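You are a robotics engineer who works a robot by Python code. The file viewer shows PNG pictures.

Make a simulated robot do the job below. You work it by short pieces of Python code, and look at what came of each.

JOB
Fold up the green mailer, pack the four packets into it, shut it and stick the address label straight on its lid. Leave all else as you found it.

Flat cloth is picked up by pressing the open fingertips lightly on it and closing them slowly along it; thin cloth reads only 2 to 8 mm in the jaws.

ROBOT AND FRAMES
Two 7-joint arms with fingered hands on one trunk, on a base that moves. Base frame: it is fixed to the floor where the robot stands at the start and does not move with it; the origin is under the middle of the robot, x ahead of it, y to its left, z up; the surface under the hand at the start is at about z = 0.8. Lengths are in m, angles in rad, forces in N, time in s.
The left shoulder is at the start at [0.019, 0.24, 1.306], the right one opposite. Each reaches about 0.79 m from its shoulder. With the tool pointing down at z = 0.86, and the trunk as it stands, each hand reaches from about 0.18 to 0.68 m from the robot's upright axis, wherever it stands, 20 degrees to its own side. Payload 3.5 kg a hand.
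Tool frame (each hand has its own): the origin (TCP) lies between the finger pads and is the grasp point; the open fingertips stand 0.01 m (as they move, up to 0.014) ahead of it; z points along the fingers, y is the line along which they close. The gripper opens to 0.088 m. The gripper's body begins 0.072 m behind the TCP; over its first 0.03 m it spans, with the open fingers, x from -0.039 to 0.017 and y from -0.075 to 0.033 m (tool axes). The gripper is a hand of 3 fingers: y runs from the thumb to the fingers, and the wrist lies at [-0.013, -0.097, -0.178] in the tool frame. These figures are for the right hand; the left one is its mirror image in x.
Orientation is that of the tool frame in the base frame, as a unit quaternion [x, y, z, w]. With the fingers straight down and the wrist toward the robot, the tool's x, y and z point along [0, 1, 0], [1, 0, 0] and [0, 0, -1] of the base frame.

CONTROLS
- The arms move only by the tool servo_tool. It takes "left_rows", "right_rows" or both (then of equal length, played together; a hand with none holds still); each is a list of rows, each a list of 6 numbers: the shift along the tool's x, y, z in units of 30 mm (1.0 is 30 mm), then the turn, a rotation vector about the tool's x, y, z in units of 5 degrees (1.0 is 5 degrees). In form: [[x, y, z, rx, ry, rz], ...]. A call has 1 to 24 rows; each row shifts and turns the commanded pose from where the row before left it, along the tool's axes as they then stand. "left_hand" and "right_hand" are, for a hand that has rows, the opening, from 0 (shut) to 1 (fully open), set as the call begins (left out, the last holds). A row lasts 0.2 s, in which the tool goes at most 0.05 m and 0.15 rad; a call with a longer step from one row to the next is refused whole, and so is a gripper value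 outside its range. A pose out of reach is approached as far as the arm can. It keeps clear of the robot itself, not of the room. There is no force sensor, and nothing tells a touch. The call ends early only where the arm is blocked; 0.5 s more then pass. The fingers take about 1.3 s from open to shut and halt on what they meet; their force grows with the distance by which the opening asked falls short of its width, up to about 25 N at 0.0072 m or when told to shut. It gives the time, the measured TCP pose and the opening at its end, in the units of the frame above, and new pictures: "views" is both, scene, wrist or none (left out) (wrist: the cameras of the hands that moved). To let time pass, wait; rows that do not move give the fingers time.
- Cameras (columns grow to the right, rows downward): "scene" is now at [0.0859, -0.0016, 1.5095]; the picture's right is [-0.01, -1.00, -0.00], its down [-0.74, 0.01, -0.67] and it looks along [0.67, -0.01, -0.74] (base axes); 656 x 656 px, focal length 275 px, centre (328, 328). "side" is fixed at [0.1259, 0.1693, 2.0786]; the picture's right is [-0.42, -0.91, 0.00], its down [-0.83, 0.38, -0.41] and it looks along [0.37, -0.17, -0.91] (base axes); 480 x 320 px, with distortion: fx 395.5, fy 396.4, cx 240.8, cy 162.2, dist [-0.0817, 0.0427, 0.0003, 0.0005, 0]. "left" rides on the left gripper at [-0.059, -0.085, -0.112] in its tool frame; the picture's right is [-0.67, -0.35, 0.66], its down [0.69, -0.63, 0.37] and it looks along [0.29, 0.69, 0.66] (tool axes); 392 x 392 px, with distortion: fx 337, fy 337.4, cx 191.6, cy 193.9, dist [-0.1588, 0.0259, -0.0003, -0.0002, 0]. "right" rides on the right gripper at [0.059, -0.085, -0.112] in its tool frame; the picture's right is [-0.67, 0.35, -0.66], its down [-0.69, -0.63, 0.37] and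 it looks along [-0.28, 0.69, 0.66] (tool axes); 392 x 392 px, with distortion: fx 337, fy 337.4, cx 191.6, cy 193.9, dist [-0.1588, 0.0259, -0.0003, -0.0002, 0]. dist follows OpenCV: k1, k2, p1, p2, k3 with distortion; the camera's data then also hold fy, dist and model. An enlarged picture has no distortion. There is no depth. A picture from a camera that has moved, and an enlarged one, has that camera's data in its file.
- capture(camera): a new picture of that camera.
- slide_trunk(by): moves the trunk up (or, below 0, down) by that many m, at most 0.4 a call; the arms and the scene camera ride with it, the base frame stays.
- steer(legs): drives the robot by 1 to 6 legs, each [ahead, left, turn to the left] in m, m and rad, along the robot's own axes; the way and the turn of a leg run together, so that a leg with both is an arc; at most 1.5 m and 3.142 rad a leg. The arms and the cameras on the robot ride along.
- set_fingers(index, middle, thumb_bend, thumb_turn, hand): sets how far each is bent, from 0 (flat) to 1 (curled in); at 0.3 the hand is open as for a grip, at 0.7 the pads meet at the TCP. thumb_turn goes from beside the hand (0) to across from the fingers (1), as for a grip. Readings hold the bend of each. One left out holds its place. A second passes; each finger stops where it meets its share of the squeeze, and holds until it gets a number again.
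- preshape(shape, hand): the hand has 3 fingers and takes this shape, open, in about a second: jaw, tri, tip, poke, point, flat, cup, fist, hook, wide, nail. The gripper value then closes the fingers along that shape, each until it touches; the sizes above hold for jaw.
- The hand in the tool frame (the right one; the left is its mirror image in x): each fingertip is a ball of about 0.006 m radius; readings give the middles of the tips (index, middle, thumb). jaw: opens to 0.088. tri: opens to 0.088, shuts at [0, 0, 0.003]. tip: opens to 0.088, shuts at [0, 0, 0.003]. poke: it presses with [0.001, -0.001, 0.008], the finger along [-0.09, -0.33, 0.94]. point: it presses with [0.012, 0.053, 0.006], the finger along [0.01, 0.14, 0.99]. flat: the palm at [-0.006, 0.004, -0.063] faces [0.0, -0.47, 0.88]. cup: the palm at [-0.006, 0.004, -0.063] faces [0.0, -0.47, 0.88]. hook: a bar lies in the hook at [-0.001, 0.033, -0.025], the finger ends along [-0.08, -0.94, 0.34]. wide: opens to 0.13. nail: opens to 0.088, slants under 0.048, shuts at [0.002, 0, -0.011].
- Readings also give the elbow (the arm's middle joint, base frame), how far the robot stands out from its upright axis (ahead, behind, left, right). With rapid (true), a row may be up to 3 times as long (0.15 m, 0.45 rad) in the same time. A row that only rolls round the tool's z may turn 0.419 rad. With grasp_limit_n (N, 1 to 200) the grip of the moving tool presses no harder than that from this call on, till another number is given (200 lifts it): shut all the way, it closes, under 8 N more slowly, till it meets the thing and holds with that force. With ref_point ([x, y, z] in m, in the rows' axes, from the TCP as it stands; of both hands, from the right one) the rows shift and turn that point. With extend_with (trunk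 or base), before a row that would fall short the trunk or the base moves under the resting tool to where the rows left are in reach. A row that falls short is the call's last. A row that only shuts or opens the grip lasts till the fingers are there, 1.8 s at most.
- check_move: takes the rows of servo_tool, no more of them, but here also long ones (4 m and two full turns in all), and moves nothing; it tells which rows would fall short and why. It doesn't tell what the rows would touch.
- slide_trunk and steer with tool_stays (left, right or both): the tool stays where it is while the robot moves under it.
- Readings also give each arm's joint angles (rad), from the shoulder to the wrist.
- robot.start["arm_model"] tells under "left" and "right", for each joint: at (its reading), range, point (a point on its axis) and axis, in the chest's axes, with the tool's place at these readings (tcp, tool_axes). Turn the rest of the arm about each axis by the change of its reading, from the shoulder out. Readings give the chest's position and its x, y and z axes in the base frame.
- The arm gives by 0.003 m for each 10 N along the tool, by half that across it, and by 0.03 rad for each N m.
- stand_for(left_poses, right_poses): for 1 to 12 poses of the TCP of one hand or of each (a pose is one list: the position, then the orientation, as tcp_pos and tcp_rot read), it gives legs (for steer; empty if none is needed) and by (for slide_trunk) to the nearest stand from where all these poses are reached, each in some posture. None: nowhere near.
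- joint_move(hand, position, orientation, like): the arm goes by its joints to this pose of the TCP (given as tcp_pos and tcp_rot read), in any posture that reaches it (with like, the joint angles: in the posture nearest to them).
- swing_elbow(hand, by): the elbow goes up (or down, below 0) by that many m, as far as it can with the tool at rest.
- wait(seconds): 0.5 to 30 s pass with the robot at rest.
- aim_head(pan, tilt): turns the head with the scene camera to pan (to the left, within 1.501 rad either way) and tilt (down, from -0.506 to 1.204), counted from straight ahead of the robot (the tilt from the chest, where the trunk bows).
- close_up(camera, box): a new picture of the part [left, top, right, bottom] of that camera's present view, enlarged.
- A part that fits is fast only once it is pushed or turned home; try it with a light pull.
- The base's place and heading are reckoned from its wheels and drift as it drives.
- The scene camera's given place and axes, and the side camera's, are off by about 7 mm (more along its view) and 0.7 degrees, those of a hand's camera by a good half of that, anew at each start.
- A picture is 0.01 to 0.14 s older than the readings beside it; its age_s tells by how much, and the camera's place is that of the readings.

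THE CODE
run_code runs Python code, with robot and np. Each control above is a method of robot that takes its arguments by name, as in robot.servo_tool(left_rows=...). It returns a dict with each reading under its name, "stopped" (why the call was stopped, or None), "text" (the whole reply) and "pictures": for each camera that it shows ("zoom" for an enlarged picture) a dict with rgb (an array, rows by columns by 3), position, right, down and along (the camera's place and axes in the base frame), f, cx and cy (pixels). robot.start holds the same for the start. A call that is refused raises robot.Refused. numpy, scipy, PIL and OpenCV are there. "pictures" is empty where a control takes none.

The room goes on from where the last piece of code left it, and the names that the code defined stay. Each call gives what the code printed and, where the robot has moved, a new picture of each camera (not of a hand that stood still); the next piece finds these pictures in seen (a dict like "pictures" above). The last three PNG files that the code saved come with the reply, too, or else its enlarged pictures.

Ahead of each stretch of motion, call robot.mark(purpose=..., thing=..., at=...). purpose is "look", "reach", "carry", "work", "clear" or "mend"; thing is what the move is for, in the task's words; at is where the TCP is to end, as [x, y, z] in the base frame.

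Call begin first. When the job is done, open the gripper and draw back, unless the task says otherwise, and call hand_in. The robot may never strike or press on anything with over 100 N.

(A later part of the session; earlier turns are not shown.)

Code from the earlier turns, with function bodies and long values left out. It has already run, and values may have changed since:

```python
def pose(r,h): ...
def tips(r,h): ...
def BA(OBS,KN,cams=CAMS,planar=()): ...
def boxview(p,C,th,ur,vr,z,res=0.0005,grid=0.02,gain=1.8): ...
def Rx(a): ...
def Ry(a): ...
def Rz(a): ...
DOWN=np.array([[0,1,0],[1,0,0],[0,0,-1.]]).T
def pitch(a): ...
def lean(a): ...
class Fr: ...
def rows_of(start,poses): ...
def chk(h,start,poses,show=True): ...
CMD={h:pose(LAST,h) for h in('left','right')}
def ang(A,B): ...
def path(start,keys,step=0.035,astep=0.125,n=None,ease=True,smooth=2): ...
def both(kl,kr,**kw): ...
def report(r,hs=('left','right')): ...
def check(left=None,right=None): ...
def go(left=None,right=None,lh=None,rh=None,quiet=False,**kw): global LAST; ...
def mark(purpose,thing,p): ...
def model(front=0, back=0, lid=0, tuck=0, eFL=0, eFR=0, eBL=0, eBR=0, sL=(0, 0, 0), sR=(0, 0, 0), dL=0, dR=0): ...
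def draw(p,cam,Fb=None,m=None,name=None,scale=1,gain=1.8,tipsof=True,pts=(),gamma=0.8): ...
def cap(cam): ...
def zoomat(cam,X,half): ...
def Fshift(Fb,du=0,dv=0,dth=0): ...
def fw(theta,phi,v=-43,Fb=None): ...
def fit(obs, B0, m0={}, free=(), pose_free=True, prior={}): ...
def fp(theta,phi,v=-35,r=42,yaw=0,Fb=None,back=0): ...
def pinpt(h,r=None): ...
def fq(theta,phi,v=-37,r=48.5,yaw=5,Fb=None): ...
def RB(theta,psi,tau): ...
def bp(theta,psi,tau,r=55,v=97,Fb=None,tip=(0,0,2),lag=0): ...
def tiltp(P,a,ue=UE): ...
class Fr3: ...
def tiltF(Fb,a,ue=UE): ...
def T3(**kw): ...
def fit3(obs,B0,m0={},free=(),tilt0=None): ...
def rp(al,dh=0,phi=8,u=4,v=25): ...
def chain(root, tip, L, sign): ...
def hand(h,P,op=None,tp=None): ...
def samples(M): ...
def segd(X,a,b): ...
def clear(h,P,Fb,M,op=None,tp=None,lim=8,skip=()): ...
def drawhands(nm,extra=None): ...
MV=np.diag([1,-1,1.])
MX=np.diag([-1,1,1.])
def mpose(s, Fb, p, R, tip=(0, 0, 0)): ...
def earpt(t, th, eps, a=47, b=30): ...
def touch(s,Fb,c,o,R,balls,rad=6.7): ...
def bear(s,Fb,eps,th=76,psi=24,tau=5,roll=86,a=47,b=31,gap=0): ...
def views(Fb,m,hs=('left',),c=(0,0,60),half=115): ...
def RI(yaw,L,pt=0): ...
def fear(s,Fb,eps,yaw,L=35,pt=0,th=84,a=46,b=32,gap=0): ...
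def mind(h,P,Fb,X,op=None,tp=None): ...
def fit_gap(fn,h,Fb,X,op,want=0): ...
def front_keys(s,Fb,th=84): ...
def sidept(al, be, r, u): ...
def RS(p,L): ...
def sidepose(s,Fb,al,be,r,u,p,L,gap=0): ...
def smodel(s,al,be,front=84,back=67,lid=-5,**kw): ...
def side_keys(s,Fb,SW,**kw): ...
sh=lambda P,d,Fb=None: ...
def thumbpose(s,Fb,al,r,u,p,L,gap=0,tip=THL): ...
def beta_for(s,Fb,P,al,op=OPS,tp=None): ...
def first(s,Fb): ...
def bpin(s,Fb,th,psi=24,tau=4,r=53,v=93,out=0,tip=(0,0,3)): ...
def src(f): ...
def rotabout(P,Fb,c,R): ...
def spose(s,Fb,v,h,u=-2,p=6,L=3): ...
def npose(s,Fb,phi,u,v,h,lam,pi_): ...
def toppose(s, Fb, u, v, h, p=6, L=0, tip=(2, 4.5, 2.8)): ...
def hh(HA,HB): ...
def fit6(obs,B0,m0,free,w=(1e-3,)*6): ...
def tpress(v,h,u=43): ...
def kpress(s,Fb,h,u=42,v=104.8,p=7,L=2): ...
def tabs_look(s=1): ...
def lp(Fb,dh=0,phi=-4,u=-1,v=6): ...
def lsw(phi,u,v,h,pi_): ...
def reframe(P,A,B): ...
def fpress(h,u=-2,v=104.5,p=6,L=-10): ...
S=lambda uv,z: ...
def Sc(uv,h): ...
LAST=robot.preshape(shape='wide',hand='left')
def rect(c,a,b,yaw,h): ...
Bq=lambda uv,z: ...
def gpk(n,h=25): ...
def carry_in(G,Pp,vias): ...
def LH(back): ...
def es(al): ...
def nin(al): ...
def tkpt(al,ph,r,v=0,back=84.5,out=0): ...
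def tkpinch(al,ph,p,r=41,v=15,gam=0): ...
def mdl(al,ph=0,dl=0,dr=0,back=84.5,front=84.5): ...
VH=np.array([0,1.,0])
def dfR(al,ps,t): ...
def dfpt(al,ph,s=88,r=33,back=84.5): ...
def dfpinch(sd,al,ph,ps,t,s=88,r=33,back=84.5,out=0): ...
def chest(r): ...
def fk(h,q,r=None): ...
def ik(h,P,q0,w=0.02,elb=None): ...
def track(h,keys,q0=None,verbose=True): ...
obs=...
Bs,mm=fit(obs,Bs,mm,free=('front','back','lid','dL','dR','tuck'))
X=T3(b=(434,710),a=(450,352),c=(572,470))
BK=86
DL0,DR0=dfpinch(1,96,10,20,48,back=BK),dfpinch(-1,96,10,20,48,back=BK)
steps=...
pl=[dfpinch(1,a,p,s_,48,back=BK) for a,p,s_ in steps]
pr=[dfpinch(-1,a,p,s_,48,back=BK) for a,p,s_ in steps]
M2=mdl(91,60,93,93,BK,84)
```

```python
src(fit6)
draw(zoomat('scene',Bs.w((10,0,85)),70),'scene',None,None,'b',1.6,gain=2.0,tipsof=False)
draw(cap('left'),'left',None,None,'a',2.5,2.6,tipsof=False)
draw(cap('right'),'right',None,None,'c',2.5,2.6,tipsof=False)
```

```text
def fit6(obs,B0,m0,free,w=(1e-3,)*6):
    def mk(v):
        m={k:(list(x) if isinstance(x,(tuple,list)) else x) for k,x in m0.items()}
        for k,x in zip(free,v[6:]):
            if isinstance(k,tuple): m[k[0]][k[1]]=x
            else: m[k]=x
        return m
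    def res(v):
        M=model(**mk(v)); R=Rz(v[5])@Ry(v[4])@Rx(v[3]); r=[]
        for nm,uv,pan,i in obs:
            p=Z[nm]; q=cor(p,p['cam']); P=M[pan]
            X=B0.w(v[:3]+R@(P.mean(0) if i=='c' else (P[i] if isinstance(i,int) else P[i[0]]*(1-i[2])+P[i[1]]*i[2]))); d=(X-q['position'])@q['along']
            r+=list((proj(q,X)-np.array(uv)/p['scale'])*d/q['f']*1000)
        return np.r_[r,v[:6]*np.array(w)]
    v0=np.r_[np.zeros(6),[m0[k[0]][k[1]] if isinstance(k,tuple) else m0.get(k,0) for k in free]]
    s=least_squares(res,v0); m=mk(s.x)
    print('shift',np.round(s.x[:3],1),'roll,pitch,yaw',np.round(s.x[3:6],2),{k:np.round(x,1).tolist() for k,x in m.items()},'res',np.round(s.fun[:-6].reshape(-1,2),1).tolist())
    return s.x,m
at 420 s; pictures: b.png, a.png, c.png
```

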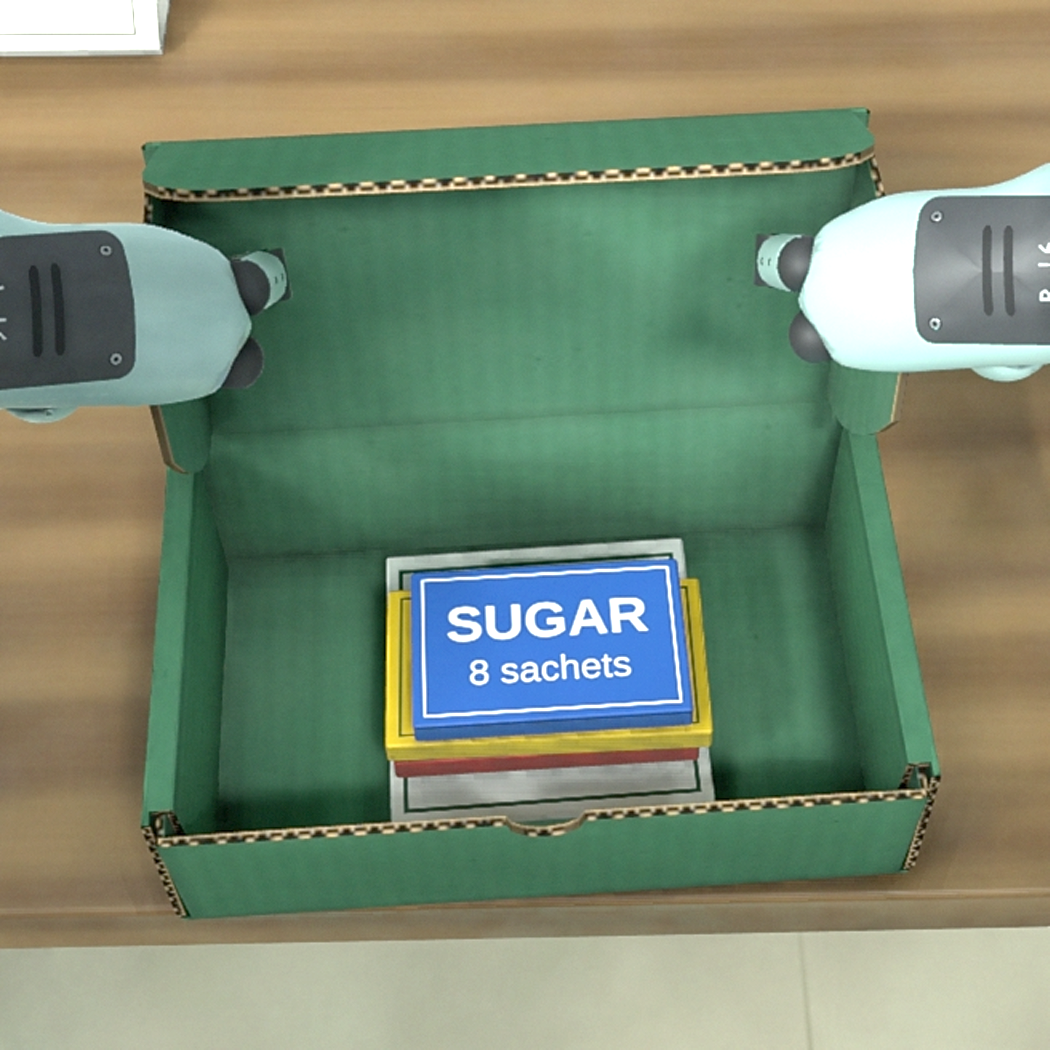

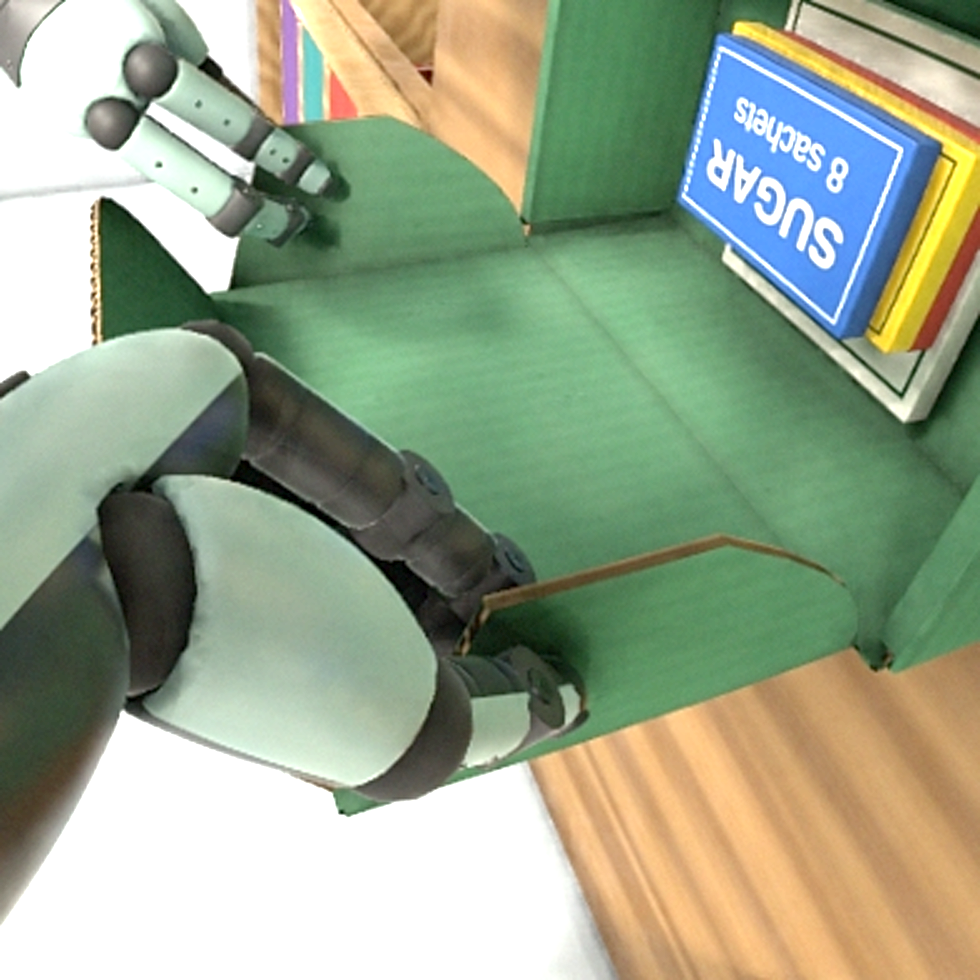

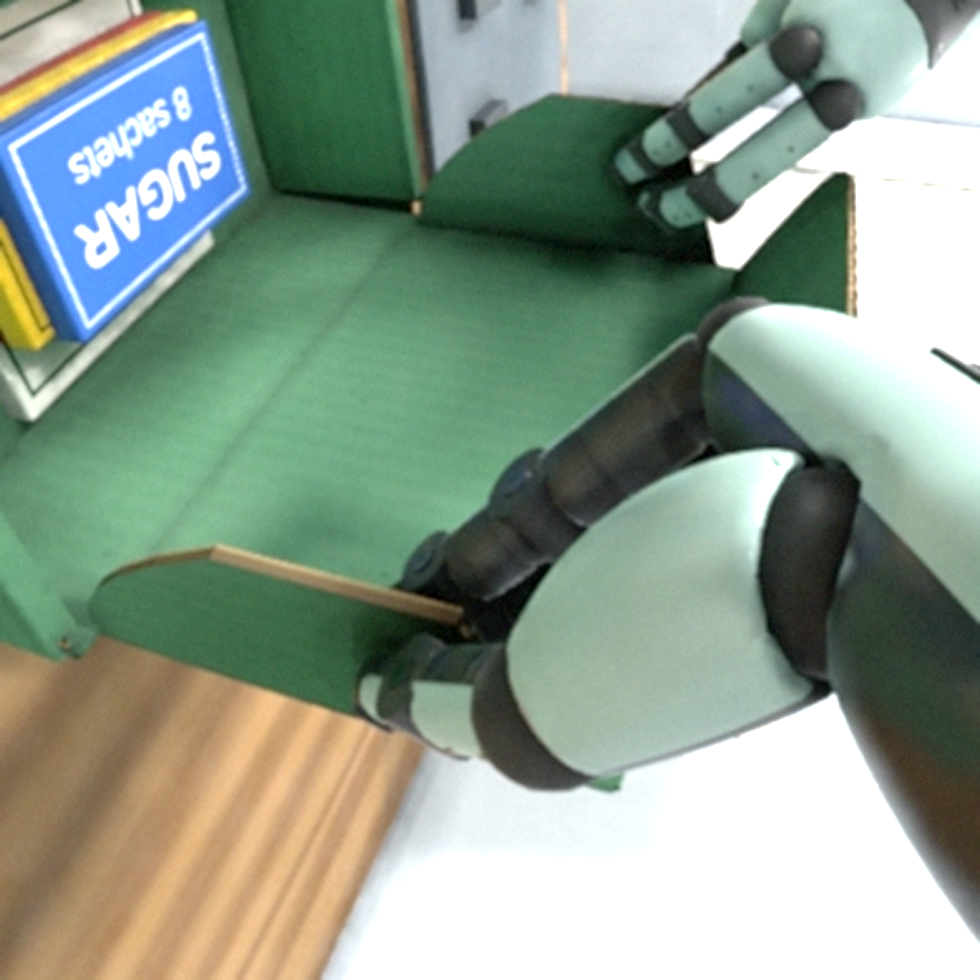

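```python
m2=dict(mm,lid=3,dL=90,dR=90,tuck=62)
obs=[('b',(158,842),'front',5),('b',(927,795),'front',1),('b',(503,821),'front',4),('b',(586,816),'front',2),
('b',(145,828),'oL',3),('b',(938,779),'oR',3),('b',(182,914),'oL',0),('b',(909,869),'oR',0),('b',(144,148),'lid',2),('b',(868,111),'lid',1),
('b',(167,457),'dL',4),('b',(897,419),'dR',4),('b',(200,195),'tuck',4),('b',(818,165),'tuck',3),
('a',(487,603),'dL',5),('a',(722,541),'dL',4),('a',(390,115),'dR',4),('a',(343,812),'lid',2),('a',(890,668),'oL',2),
('c',(463,616),'dR',5),('c',(216,553),'dR',4),('c',(553,94),'dL',4),('c',(618,787),'lid',1),('c',(60,657),'oR',2)]
x6,m2=fit6(obs,Bs,m2,('front','back','lid','dL','dR','tuck'))
for h in ('left','right'): print(h,np.round(Bs.b(tips(LAST,h)),1).tolist(),np.round(Bs.b(pose(LAST,h)[0]),1))
```

```text
shift [-3.6 -1.5  0.8] roll,pitch,yaw [-0.69  0.05  0.52] {'front': 84.5, 'back': 84.7, 'lid': 2.4, 'tuck': 58.5, 'eFL': 90, 'eFR': 90, 'eBL': 90, 'eBR': 90, 'sL': [90, 90, 90], 'sR': [90, 90, 90], 'dL': 88.9, 'dR': 83.4} res [[-0.5, 0.1], [-0.1, -0.1], [0.6, -0.0], [-0.7, -0.0], [0.7, -0.4], [-1.3, -0.2], [0.9, 2.1], [-0.8, 1.9], [0.6, 0.6], [-0.8, 1.1], [0.4, 2.3], [-0.8, 1.6], [1.1, -0.0], [-1.1, -0.1], [-0.5, 0.7], [0.1, 0.4], [0.2, -0.0], [-0.1, -0.0], [-1.6, 0.8], [0.6, 1.0], [0.3, 0.7], [0.1, 1.2], [0.4, 1.6], [2.3, 1.6]]
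left [[31.9, 95.9, 152.2], [44.2, 94.0, 162.3], [35.3, 107.9, 155.2]] [ 34.1  97.9 157.8]
right [[33.7, -97.2, 151.6], [44.8, -95.2, 162.2], [36.9, -108.8, 155.9]] [ 35.5 -98.9 157.9]
at 420 s; pictures: none, as the robot has not moved
```

```python
Bs=Fshift(Bs,-3.6,-1.5,0.5); mm=dict(mm,front=84.5,back=85,tuck=59)
def dfp(sd,al,ph,t,back,ps=None,out=0,dv=0):
    R=dfR(al,ph if ps is None else ps,t); return mpose(sd,Bs,dfpt(al,ph,87.5,34.5,back)-out*R[:,2]+dv*VH,R,(1,-3.5,3))
steps=[(90,92,48,85),(87,95,48,85),(82,95,48.5,85),(76,95,49,85.5),(70,95,50,86),(64,95,51,86),(58,95,52.5,86.5),(52,95,54,87),(46,95,56,87.5),(41,94,58,88),(38,93,59.5,88),(36,93,60.5,88)]
pl=[dfp(1,*q) for q in steps]; pr=[dfp(-1,*q) for q in steps]
ok=check(pl,pr)
for q,P in list(zip(steps,pl))[6:]:
    print(q,np.round(Bs.b(P[0])),[c for c in clear('left',P,Bs,mdl(q[0],59,q[1],q[1],q[3]),tp=np.array([[-5,3,3],[9,3,3],[0,-10,2]])/1000,lim=10) if not(c[2]=='dL')])
track('left',pl[1::2]); track('right',pr[1::2]);
```

```text
CHECK: every row is in reach
(58, 95, 52.5, 86.5) [-10.  93. 122.] [(2, 'palm', 'tuck'), (7, 'mid0', 'tuck')]
(52, 95, 54, 87) [-16.  93. 114.] [(1, 'palm', 'tuck'), (5, 'mid0', 'tuck')]
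(46, 95, 56, 87.5) [-22.  93. 105.] [(-2, 'palm', 'tuck'), (3, 'mid0', 'tuck')]
(41, 94, 58, 88) [-25.  93.  97.] [(-4, 'palm', 'tuck'), (1, 'mid0', 'tuck')]
(38, 93, 59.5, 88) [-27.  94.  92.] [(-5, 'palm', 'tuck'), (0, 'mid0', 'tuck')]
(36, 93, 60.5, 88) [-28.  94.  89.] [(-6, 'palm', 'tuck'), (-1, 'mid0', 'tuck')]
   [ 0.57  0.78 -0.7   2.2   0.84 -1.17 -0.18] err 0 0 elbow [-252.  412.  218.]
   [ 0.42  0.75 -0.71  2.26  0.51 -1.05 -0.24] err 0 0 elbow [-293.  411.  190.]
   [ 0.25  0.7  -0.74  2.26  0.15 -0.86 -0.31] err 0 0 elbow [-339.  406.  166.]
   [ 0.09  0.63 -0.73  2.2  -0.21 -0.61 -0.37] err 0 0 elbow [-387.  392.  147.]
   [-0.04  0.53 -0.67  2.12 -0.49 -0.35 -0.44] err 0 0 elbow [-429.  370.  133.]
   [-0.08  0.49 -0.64  2.07 -0.59 -0.24 -0.48] err 0 0 elbow [-444.  360.  129.]
   [ 0.49  0.61 -0.53  2.13  0.99 -1.25 -0.48] err 0 0 elbow [-273. -397.  181.]
   [ 0.33  0.59 -0.55  2.2   0.73 -1.06 -0.61] err 0 0 elbow [-319. -398.  158.]
   [ 0.17  0.57 -0.57  2.21  0.46 -0.79 -0.77] err 0 0 elbow [-367. -395.  143.]
   [ 0.04  0.53 -0.59  2.16  0.23 -0.5  -0.92] err 0 0 elbow [-409. -387.  134.]
   [-0.03  0.51 -0.6   2.08  0.07 -0.24 -1.04] err 0 0 elbow [-433. -381.  131.]
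   [-0.05  0.5  -0.6   2.04  0.02 -0.14 -1.09] err 0 0 elbow [-438. -380.  130.]
at 420 s; pictures: scene, side
```

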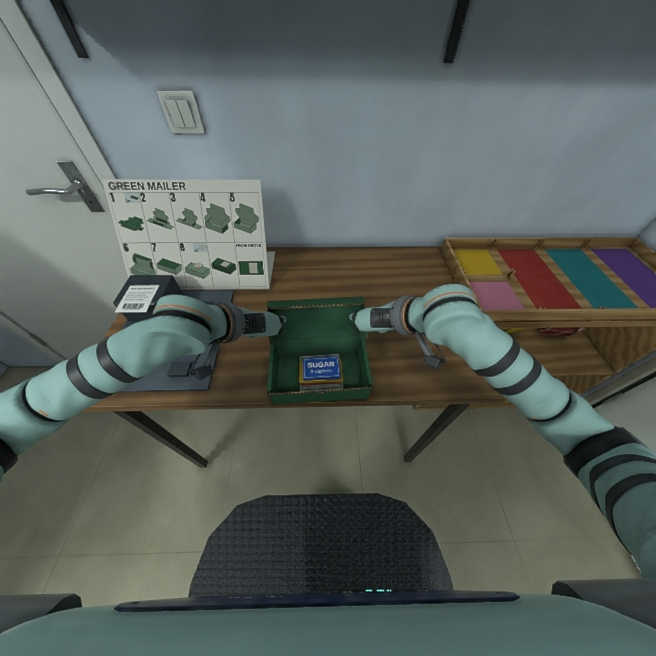

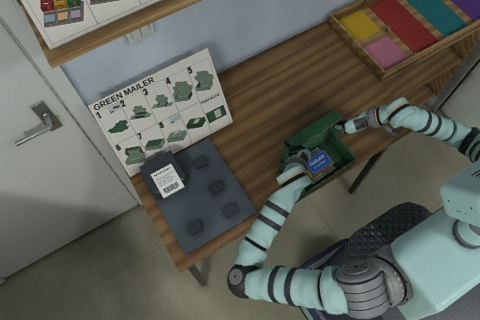

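```python
steps=[(90,92,48,85),(87,95,48,85),(82,95,48,85),(76,95,48,85.5),(70,95,48,86),(64,95,48,86),(58,95,48,86.5),(52,95,48.5,87),(46,95,49,87.5),(41,94,50,88),(38,93,51,88),(36.5,93,51.5,88)]
pl=[dfp(1,*q) for q in steps]; pr=[dfp(-1,*q) for q in steps]
ok=check(pl,pr)
for q,P in list(zip(steps,pl))[8:]:
    print(q,np.round(Bs.b(P[0])),[c for c in clear('left',P,Bs,mdl(q[0],59,q[1],q[1],q[3]),tp=np.array([[-5,3,3],[9,3,3],[0,-10,2]])/1000,lim=10) if not(c[2]=='dL')])
if ok:
    mark('work','lid: swing it down with the dust flaps inside',pl[-1])
    go(pl[:7],pr[:7])
    M2=mdl(58,59,95,95,86.5)
    draw(cap('left'),'left',Bs,M2,'a',2.5,2.5)
    draw(zoomat('scene',Bs.w((0,0,90)),80),'scene',Bs,M2,'b',1.6,gain=1.8)
    draw(cap('right'),'right',Bs,M2,'c',2.5,2.5)
```

```text
CHECK: every row is in reach
(46, 95, 49, 87.5) [-22.  93. 104.] [(6, 'palm', 'tuck')]
(41, 94, 50, 88) [-25.  93.  96.] [(6, 'palm', 'tuck')]
(38, 93, 51, 88) [-27.  94.  92.] [(5, 'palm', 'tuck'), (9, 'mid0', 'tuck')]
(36.5, 93, 51.5, 88) [-27.  94.  89.] [(4, 'palm', 'tuck'), (8, 'th0', 'oL'), (9, 'idx0', 'front'), (9, 'mid0', 'tuck')]
left tcp [-28.4  84.  125.8] err [-0.3 -0.6  4.1] rot [-0.3 -0.1  0.1] w 0.0004 tips [[-25.5, 81.2, 121.4], [-23.5, 82.1, 134.4], [-27.6, 93.1, 125.9]] elb [-377.  395.  150.]
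right tcp [ -22.5 -101.8  124.1] err [-1.6 -1.   2.4] rot [-0.1 -0.  -0.1] w 0.0001 tips [[-20.5, -99.7, 117.7], [-17.3, -99.6, 131.8], [-20.6, -111.4, 122.9]] elb [-399. -385.  133.]
at 422 s; pictures: scene, right, left, side, a.png, b.png, c.png
```

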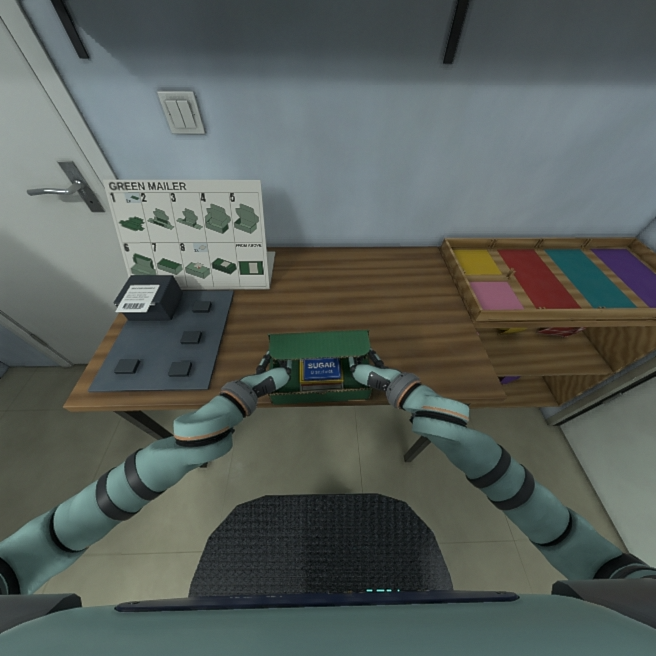

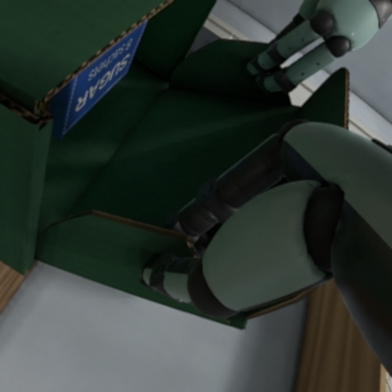

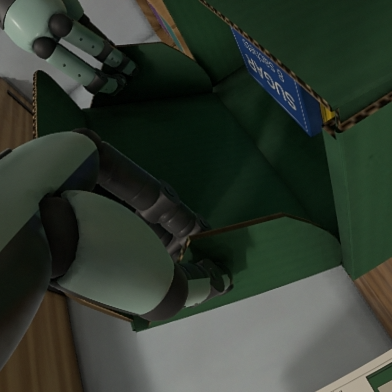

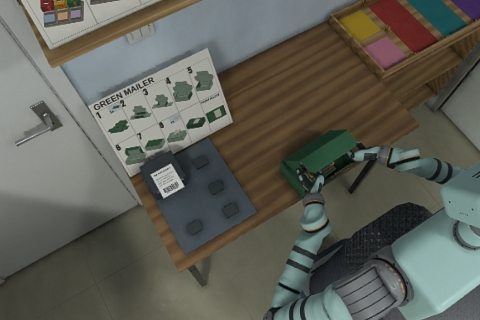

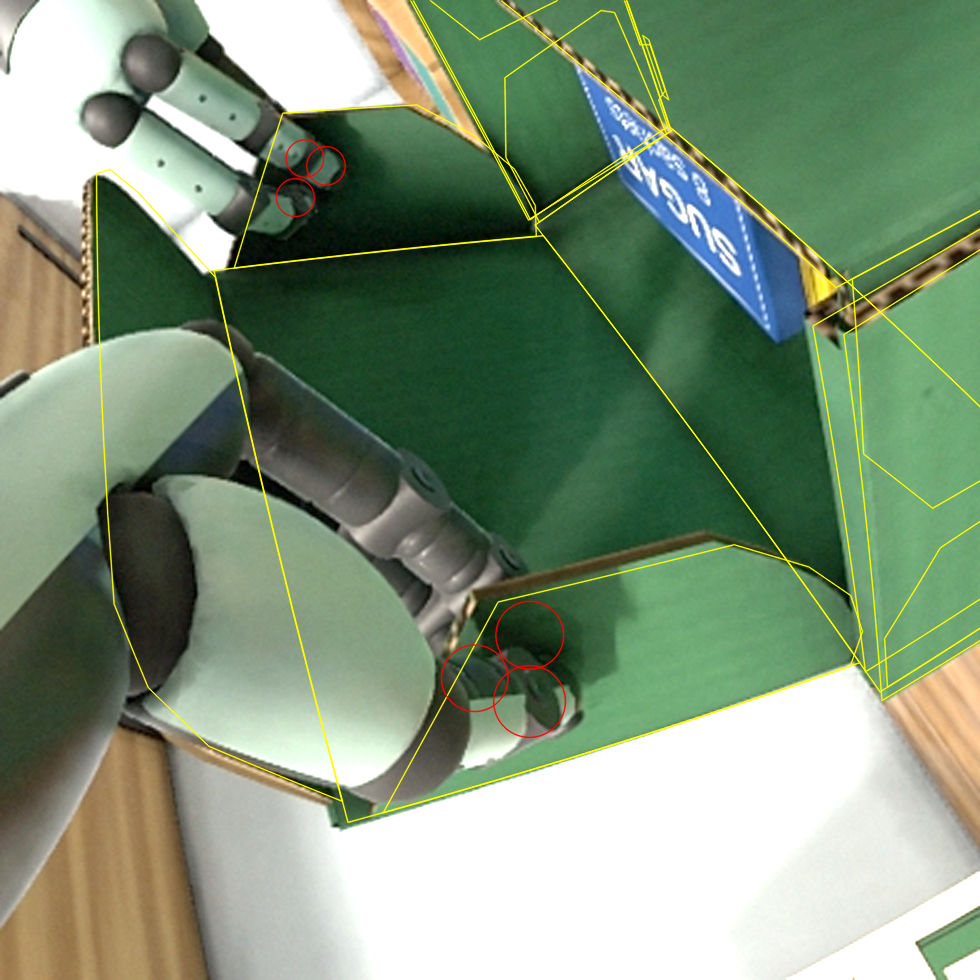

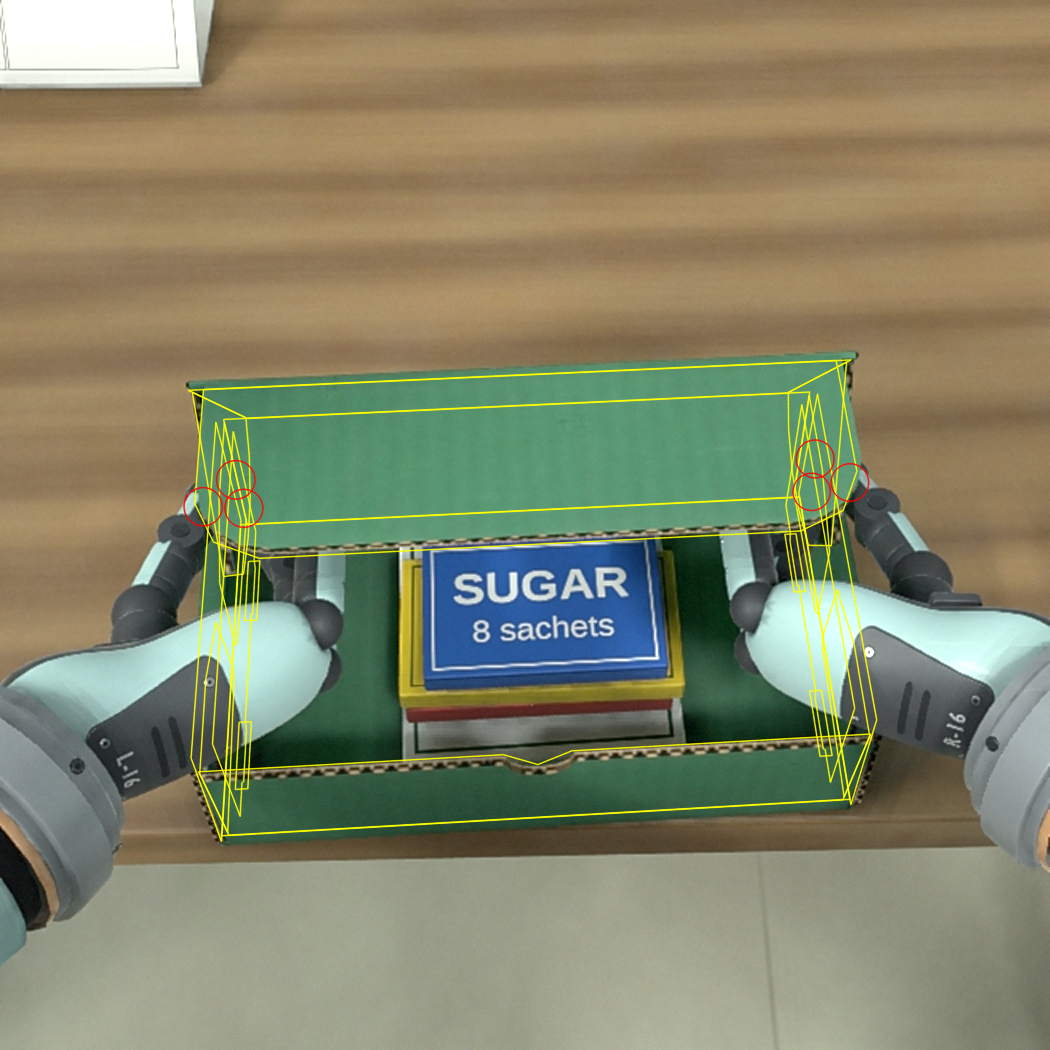

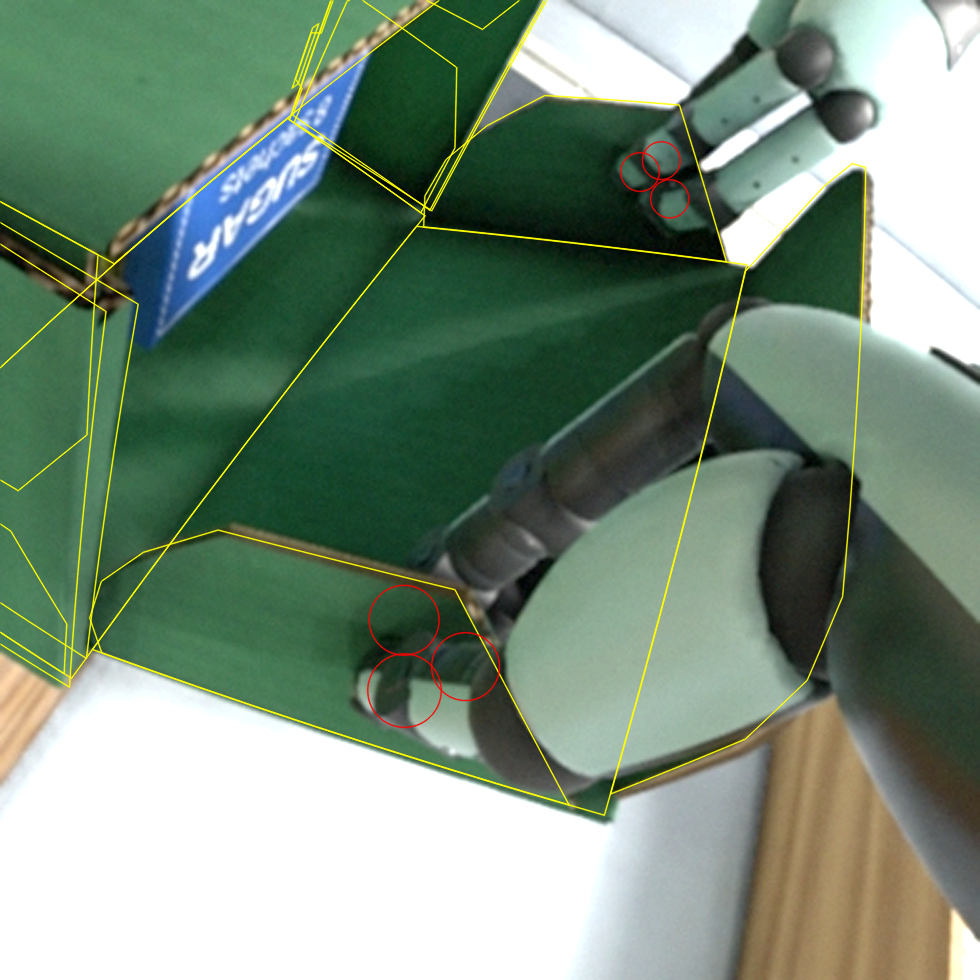

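```python
go([sh(P,(0.5,0,-3)) for P in pl[7:]],[sh(P,(1.5,0,-2)) for P in pr[7:]])
M2=mdl(36.5,59,93,93,88)
for h in ('left','right'): print(h,np.round(LAST[h+'_joint angles'],2))
draw(cap('left'),'left',Bs,M2,'a',2.5,2.5)
draw(zoomat('scene',Bs.w((0,0,90)),80),'scene',Bs,M2,'b',1.6,gain=1.8)
draw(cap('right'),'right',Bs,M2,'c',2.5,2.5)
```

```text
left tcp [-46.7  85.4  89.3] err [-2.   0.2  3.1] rot [-0.1 -0.  -0.1] w 0.0004 tips [[-42.7, 82.6, 85.9], [-43.3, 82.5, 98.9], [-45.6, 93.1, 89.9]] elb [-486.  308.  117.]
right tcp [ -37.6 -101.8   89.9] err [-1.3  1.   2.7] rot [ 0.2 -0.2 -0.1] w 0.0001 tips [[-33.7, -99.6, 84.4], [-35.2, -99.4, 98.8], [-35.2, -111.3, 89.5]] elb [-452. -362.  122.]
left [-0.2   0.3  -0.5   1.98 -0.93  0.08 -0.53]
right [-0.09  0.44 -0.57  1.95 -0.16  0.08 -1.18]
at 424 s; pictures: scene, right, left, side, a.png, b.png, c.png
```

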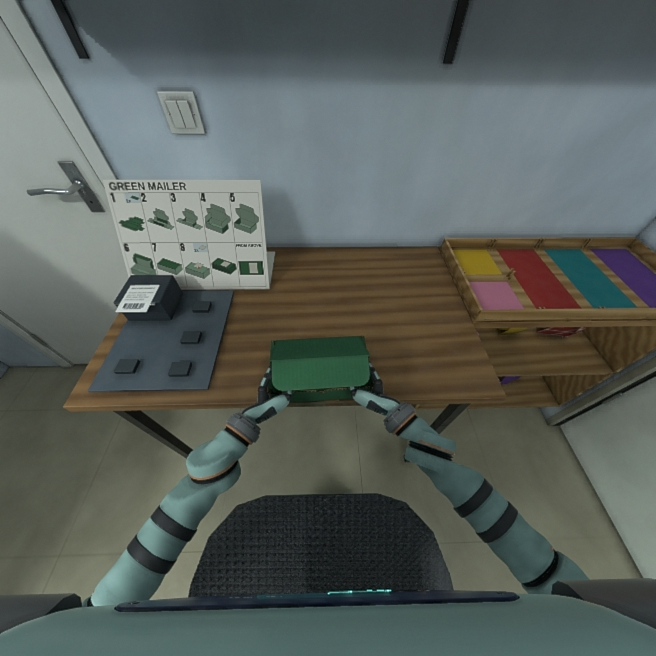

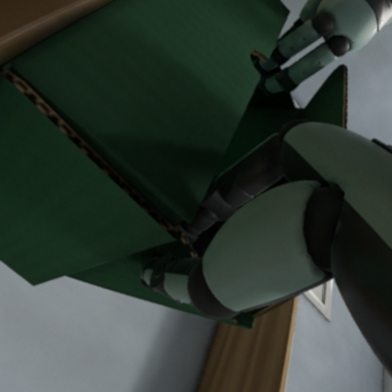

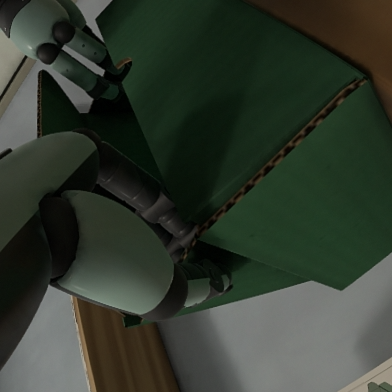

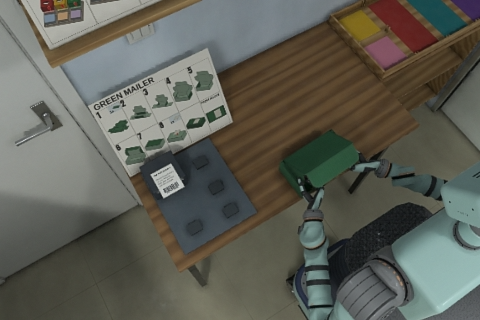

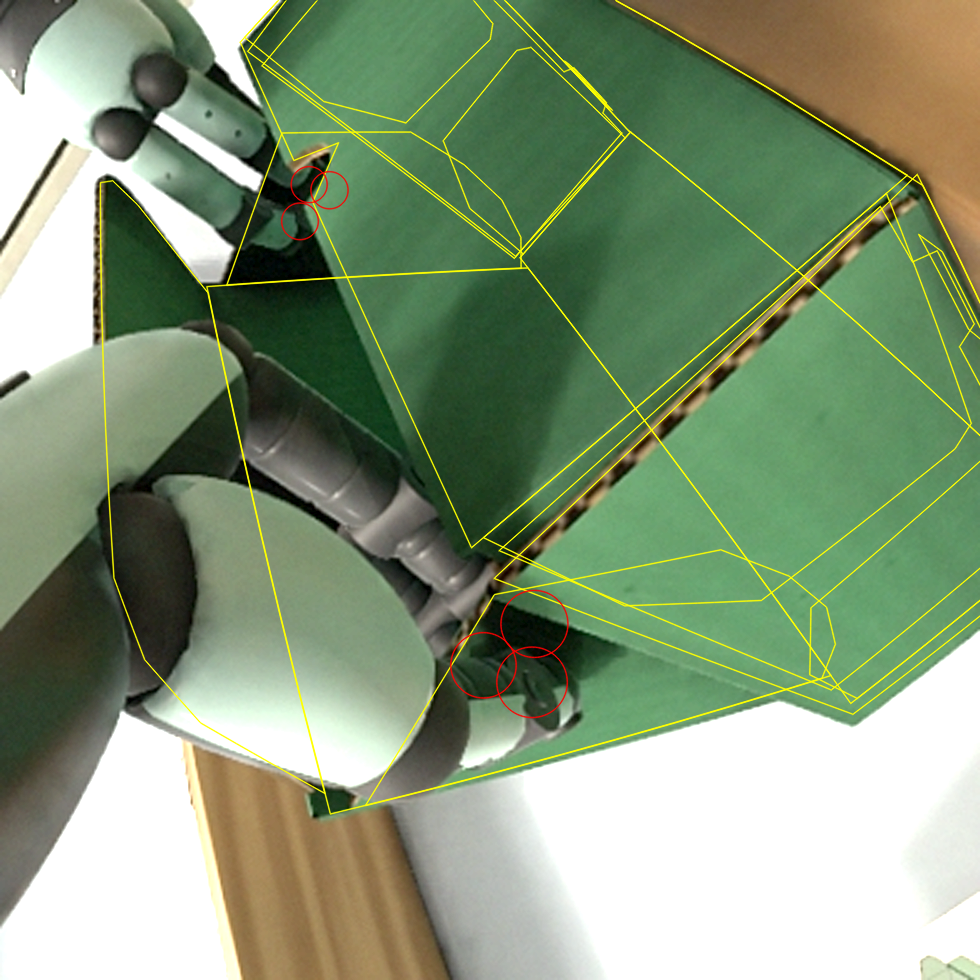

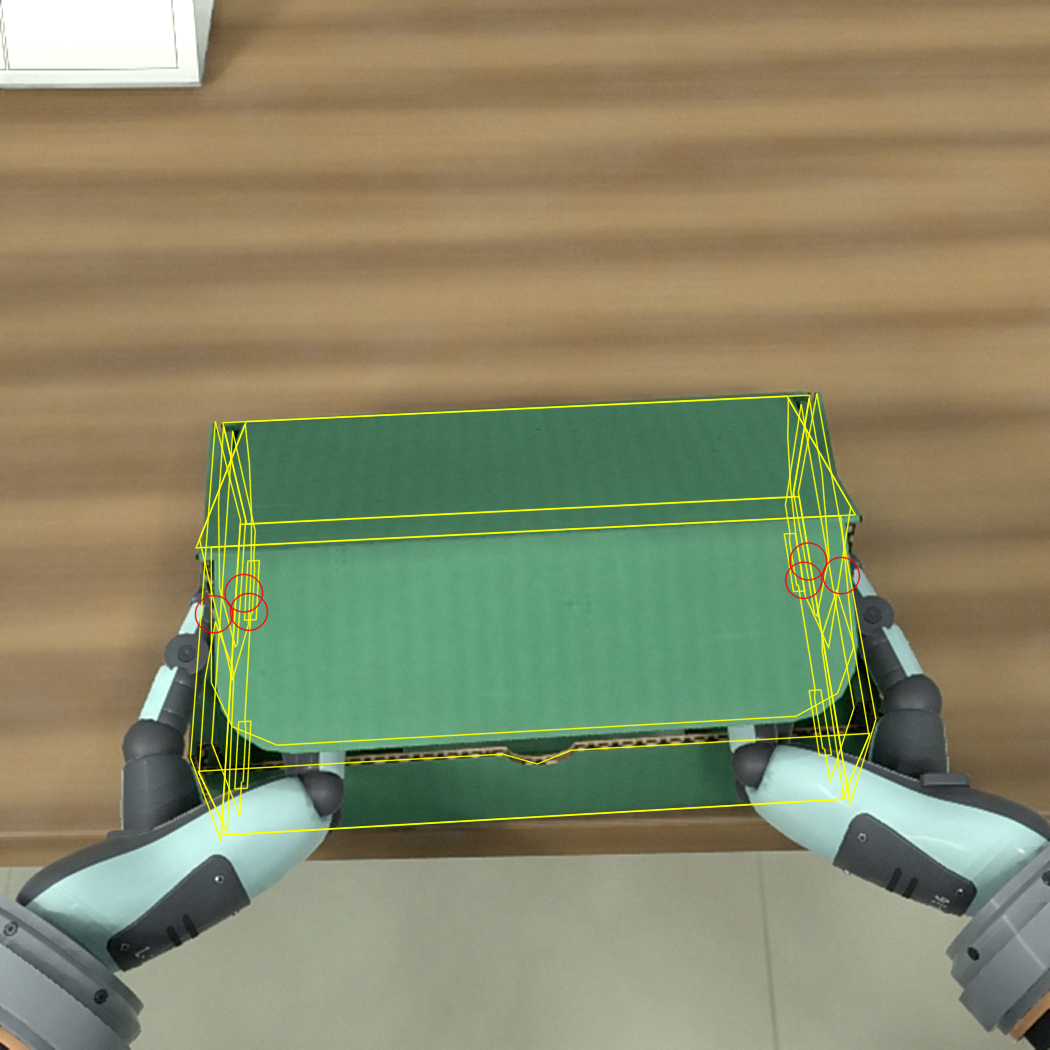

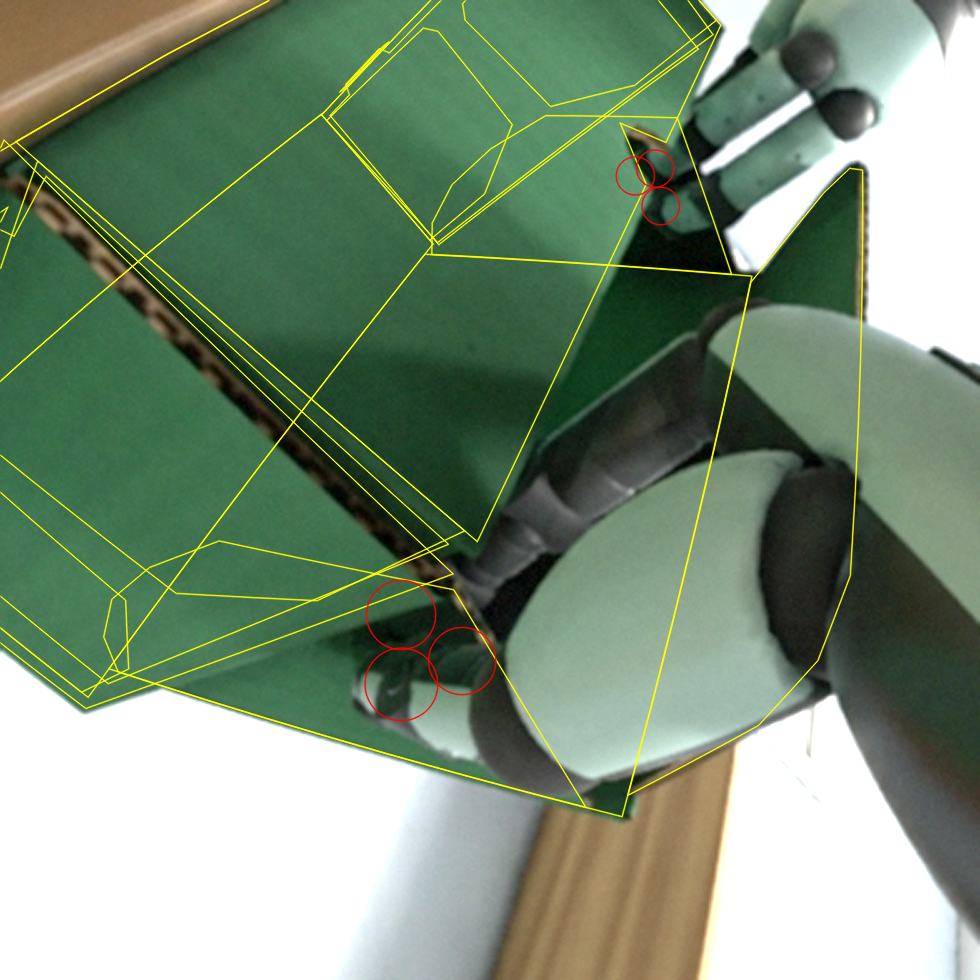

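```python
DC=57
def shut(al,ph,r=35,back=88,v=0,gap=0,lift=0):
    T=tkpt(al,ph,r,v,back,out=7.3+gap); H=LH(back)+[0,v,0]-7.3*nin(al); e=es(al)
    q=(T-H)@e; dd=np.linalg.norm(T-H-q*e); sf=q-np.sqrt(DC**2-dd**2); Fp=H+sf*e
    y=(Fp-T)/DC; p=np.degrees(np.arctan2(y[2],y[0]))
    return Bs.pose((Fp+T)/2+[0,0,lift],pitch(p)@DOWN,(-1,0,3)),sf,p
for q in ((36,56),(36,70),(35,85),(35,102),(27,102),(20,101)): P,sf,p=shut(*q); print(q,np.round(Bs.b(P[0]),1),round(sf,1),round(p,1),clear('right',P,Bs,mdl(q[0],q[1],90,90,88),op=0.51,lim=4))
B0=shut(36,56,lift=1.5)[0]
Rn=CMD['right']; Rr=lambda R:MV@R@MX
kr=[sh(Rn,(-26,-8,1),Bs),Bs.pose((-58,-168,100),Rr(RS(84,0))),Bs.pose((-55,-175,170),Rr(RS(48,0))),Bs.pose((-52,-85,190),Rr(Rz(45)@RS(12,0))),sh(B0,(-3,-4,28),Bs),B0]
pr=path(Rn,kr,step=0.035,astep=0.145); print(len(pr))
M2=mdl(36.5,59,90,90,88)
HL=hand('left',pose(LAST,'left'),0)
for P in pr: print(np.round(Bs.b(P[0])),clear('right',P,Bs,M2,op=0.52,lim=5),hh(HL,hand('right',P,0.52))[0])
check(None,pr); track('right',kr);
```

```text
(36, 56) [-40.9   1.  135.8] 102.6 -1.6 [(1, 'idx2', 'lid'), (1, 'mid2', 'lid'), (1, 'th2', 'tuck')]
(36, 70) [-39.1   1.  130.8] 100.1 5.4 [(0, 'mid2', 'lid'), (0, 'th2', 'tuck'), (1, 'idx2', 'lid')]
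(35, 85) [-36.1   1.  123.5] 95.3 11.8 [(0, 'mid2', 'lid'), (0, 'th2', 'tuck'), (1, 'idx2', 'lid')]
(35, 102) [-28.8   1.  117.3] 86.5 14.1 [(0, 'mid2', 'lid'), (0, 'th2', 'tuck'), (1, 'idx2', 'lid')]
(27, 102) [-35.    1.  103.6] 86.5 22.1 [(0, 'mid2', 'lid'), (0, 'th2', 'tuck'), (1, 'idx2', 'lid')]
(20, 101) [-39.5   1.   91.2] 87.1 29.0 [(0, 'th2', 'tuck'), (1, 'idx2', 'lid'), (1, 'mid2', 'lid')]
22
[-42. -99.  88.] [] 100
[ -54. -125.   92.] [(1, 'idx2', 'dR'), (4, 'mid0', 'tuck'), (5, 'mid1', 'tuck'), (5, 'mid2', 'dR')] 128
[ -57. -158.   98.] [] 161
[ -58. -169.  111.] [] 174
[ -57. -171.  127.] [] 179
[ -56. -172.  142.] [] 185
[ -56. -174.  158.] [] 191
[ -55. -172.  171.] [] 194
[ -54. -159.  173.] [] 184
[ -54. -147.  176.] [] 174
[ -54. -134.  179.] [] 165
[ -53. -121.  182.] [] 157
[ -53. -109.  185.] [] 150
[-52. -96. 188.] [] 144
[-52. -83. 189.] [] 137
[-50. -69. 185.] [] 126
[-49. -55. 181.] [] 115
[-48. -41. 177.] [] 105
[-46. -26. 172.] [] 96
[-45. -12. 168.] [] 87
[-43.  -1. 154.] [] 69
[-41.   1. 137.] [(1, 'idx2', 'lid'), (1, 'mid2', 'lid'), (3, 'th2', 'tuck')] 58
CHECK: every row is in reach
   [-0.16  0.46 -0.57  2.   -0.17  0.11 -1.19] err 0 0 elbow [-476. -369.  129.]
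   [-0.15  0.78 -0.52  2.14  0.01 -0.   -1.01] err 0 0 elbow [-465. -450.  180.]
   [ 0.34  1.25 -0.58  2.42  0.98 -0.73 -0.48] err 0 0 elbow [-343. -524.  305.]
   [ 0.85  0.77 -0.77  2.33  1.31 -1.84  1.06] err 0 0 elbow [-201. -412.  264.]
   [ 0.99  0.39 -0.97  2.09  1.39 -2.46  2.29] err 0 0 elbow [-161. -297.  243.]
   [ 0.95  0.39 -1.02  2.05  1.24 -2.33  2.2 ] err 0 0 elbow [-168. -298.  233.]
at 424 s; pictures: scene, side
```

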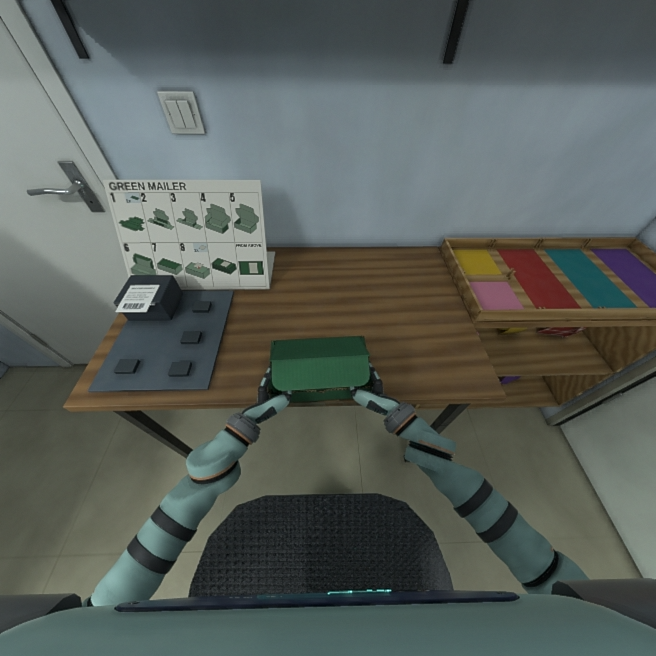

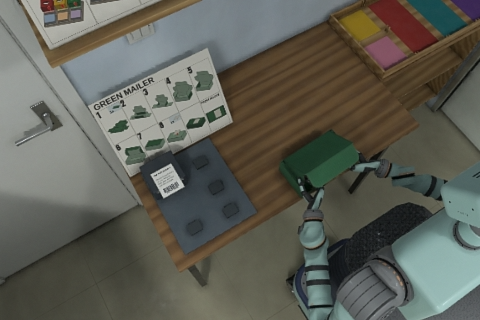

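```python
B0=shut(36.5,55,lift=2)[0]
kr=[sh(Rn,(-36,-6,0),Bs),Bs.pose((-66,-166,97),Rr(RS(84,0))),Bs.pose((-58,-175,168),Rr(RS(48,0))),Bs.pose((-52,-85,188),Rr(Rz(45)@RS(12,0))),sh(B0,(-3,-4,28),Bs),B0]
pr=path(Rn,kr,step=0.03,astep=0.145); pr=pr[:-1]+[sh(B0,(0,0,6)),B0]; print(len(pr))
L1=sh(CMD['left'],(0,3,0),Bs)
mark('clear','right dust flap',kr[1])
go([L1],[Rn],rh=0.52,quiet=True)
mark('reach','lid and its tuck flap',B0)
go(None,pr); report(LAST,['left'])
print(np.round(LAST['right_joint angles'],2))
draw(cap('left'),'left',Bs,M2,'a',2.5,2.5)
draw(zoomat('scene',Bs.w((0,0,90)),80),'scene',Bs,M2,'b',1.6,gain=1.8)
draw(cap('right'),'right',Bs,M2,'c',2.5,2)
```

```text
24
right tcp [-56.5  -7.9 141.6] err [-2.   0.4  2.6] rot [ 0.  -0.2  0.1] w 0.0455 tips [[-27.8, -1.8, 137.1], [-27.9, -15.8, 136.5], [-85.9, -8.7, 140.9]] elb [-167. -296.  228.]
left tcp [-45.   89.7  86.7] err [-0.2  1.5  0.5] rot [-0.1  0.3 -0.1] w 0.0 tips [[-41.0, 86.9, 83.2], [-41.5, 84.8, 96.4], [-42.4, 97.3, 86.3]] elb [-481.  310.  117.]
[ 0.93  0.36 -0.98  2.06  1.29 -2.4   2.22]
at 430 s; pictures: scene, right, side, a.png, b.png, c.png
```

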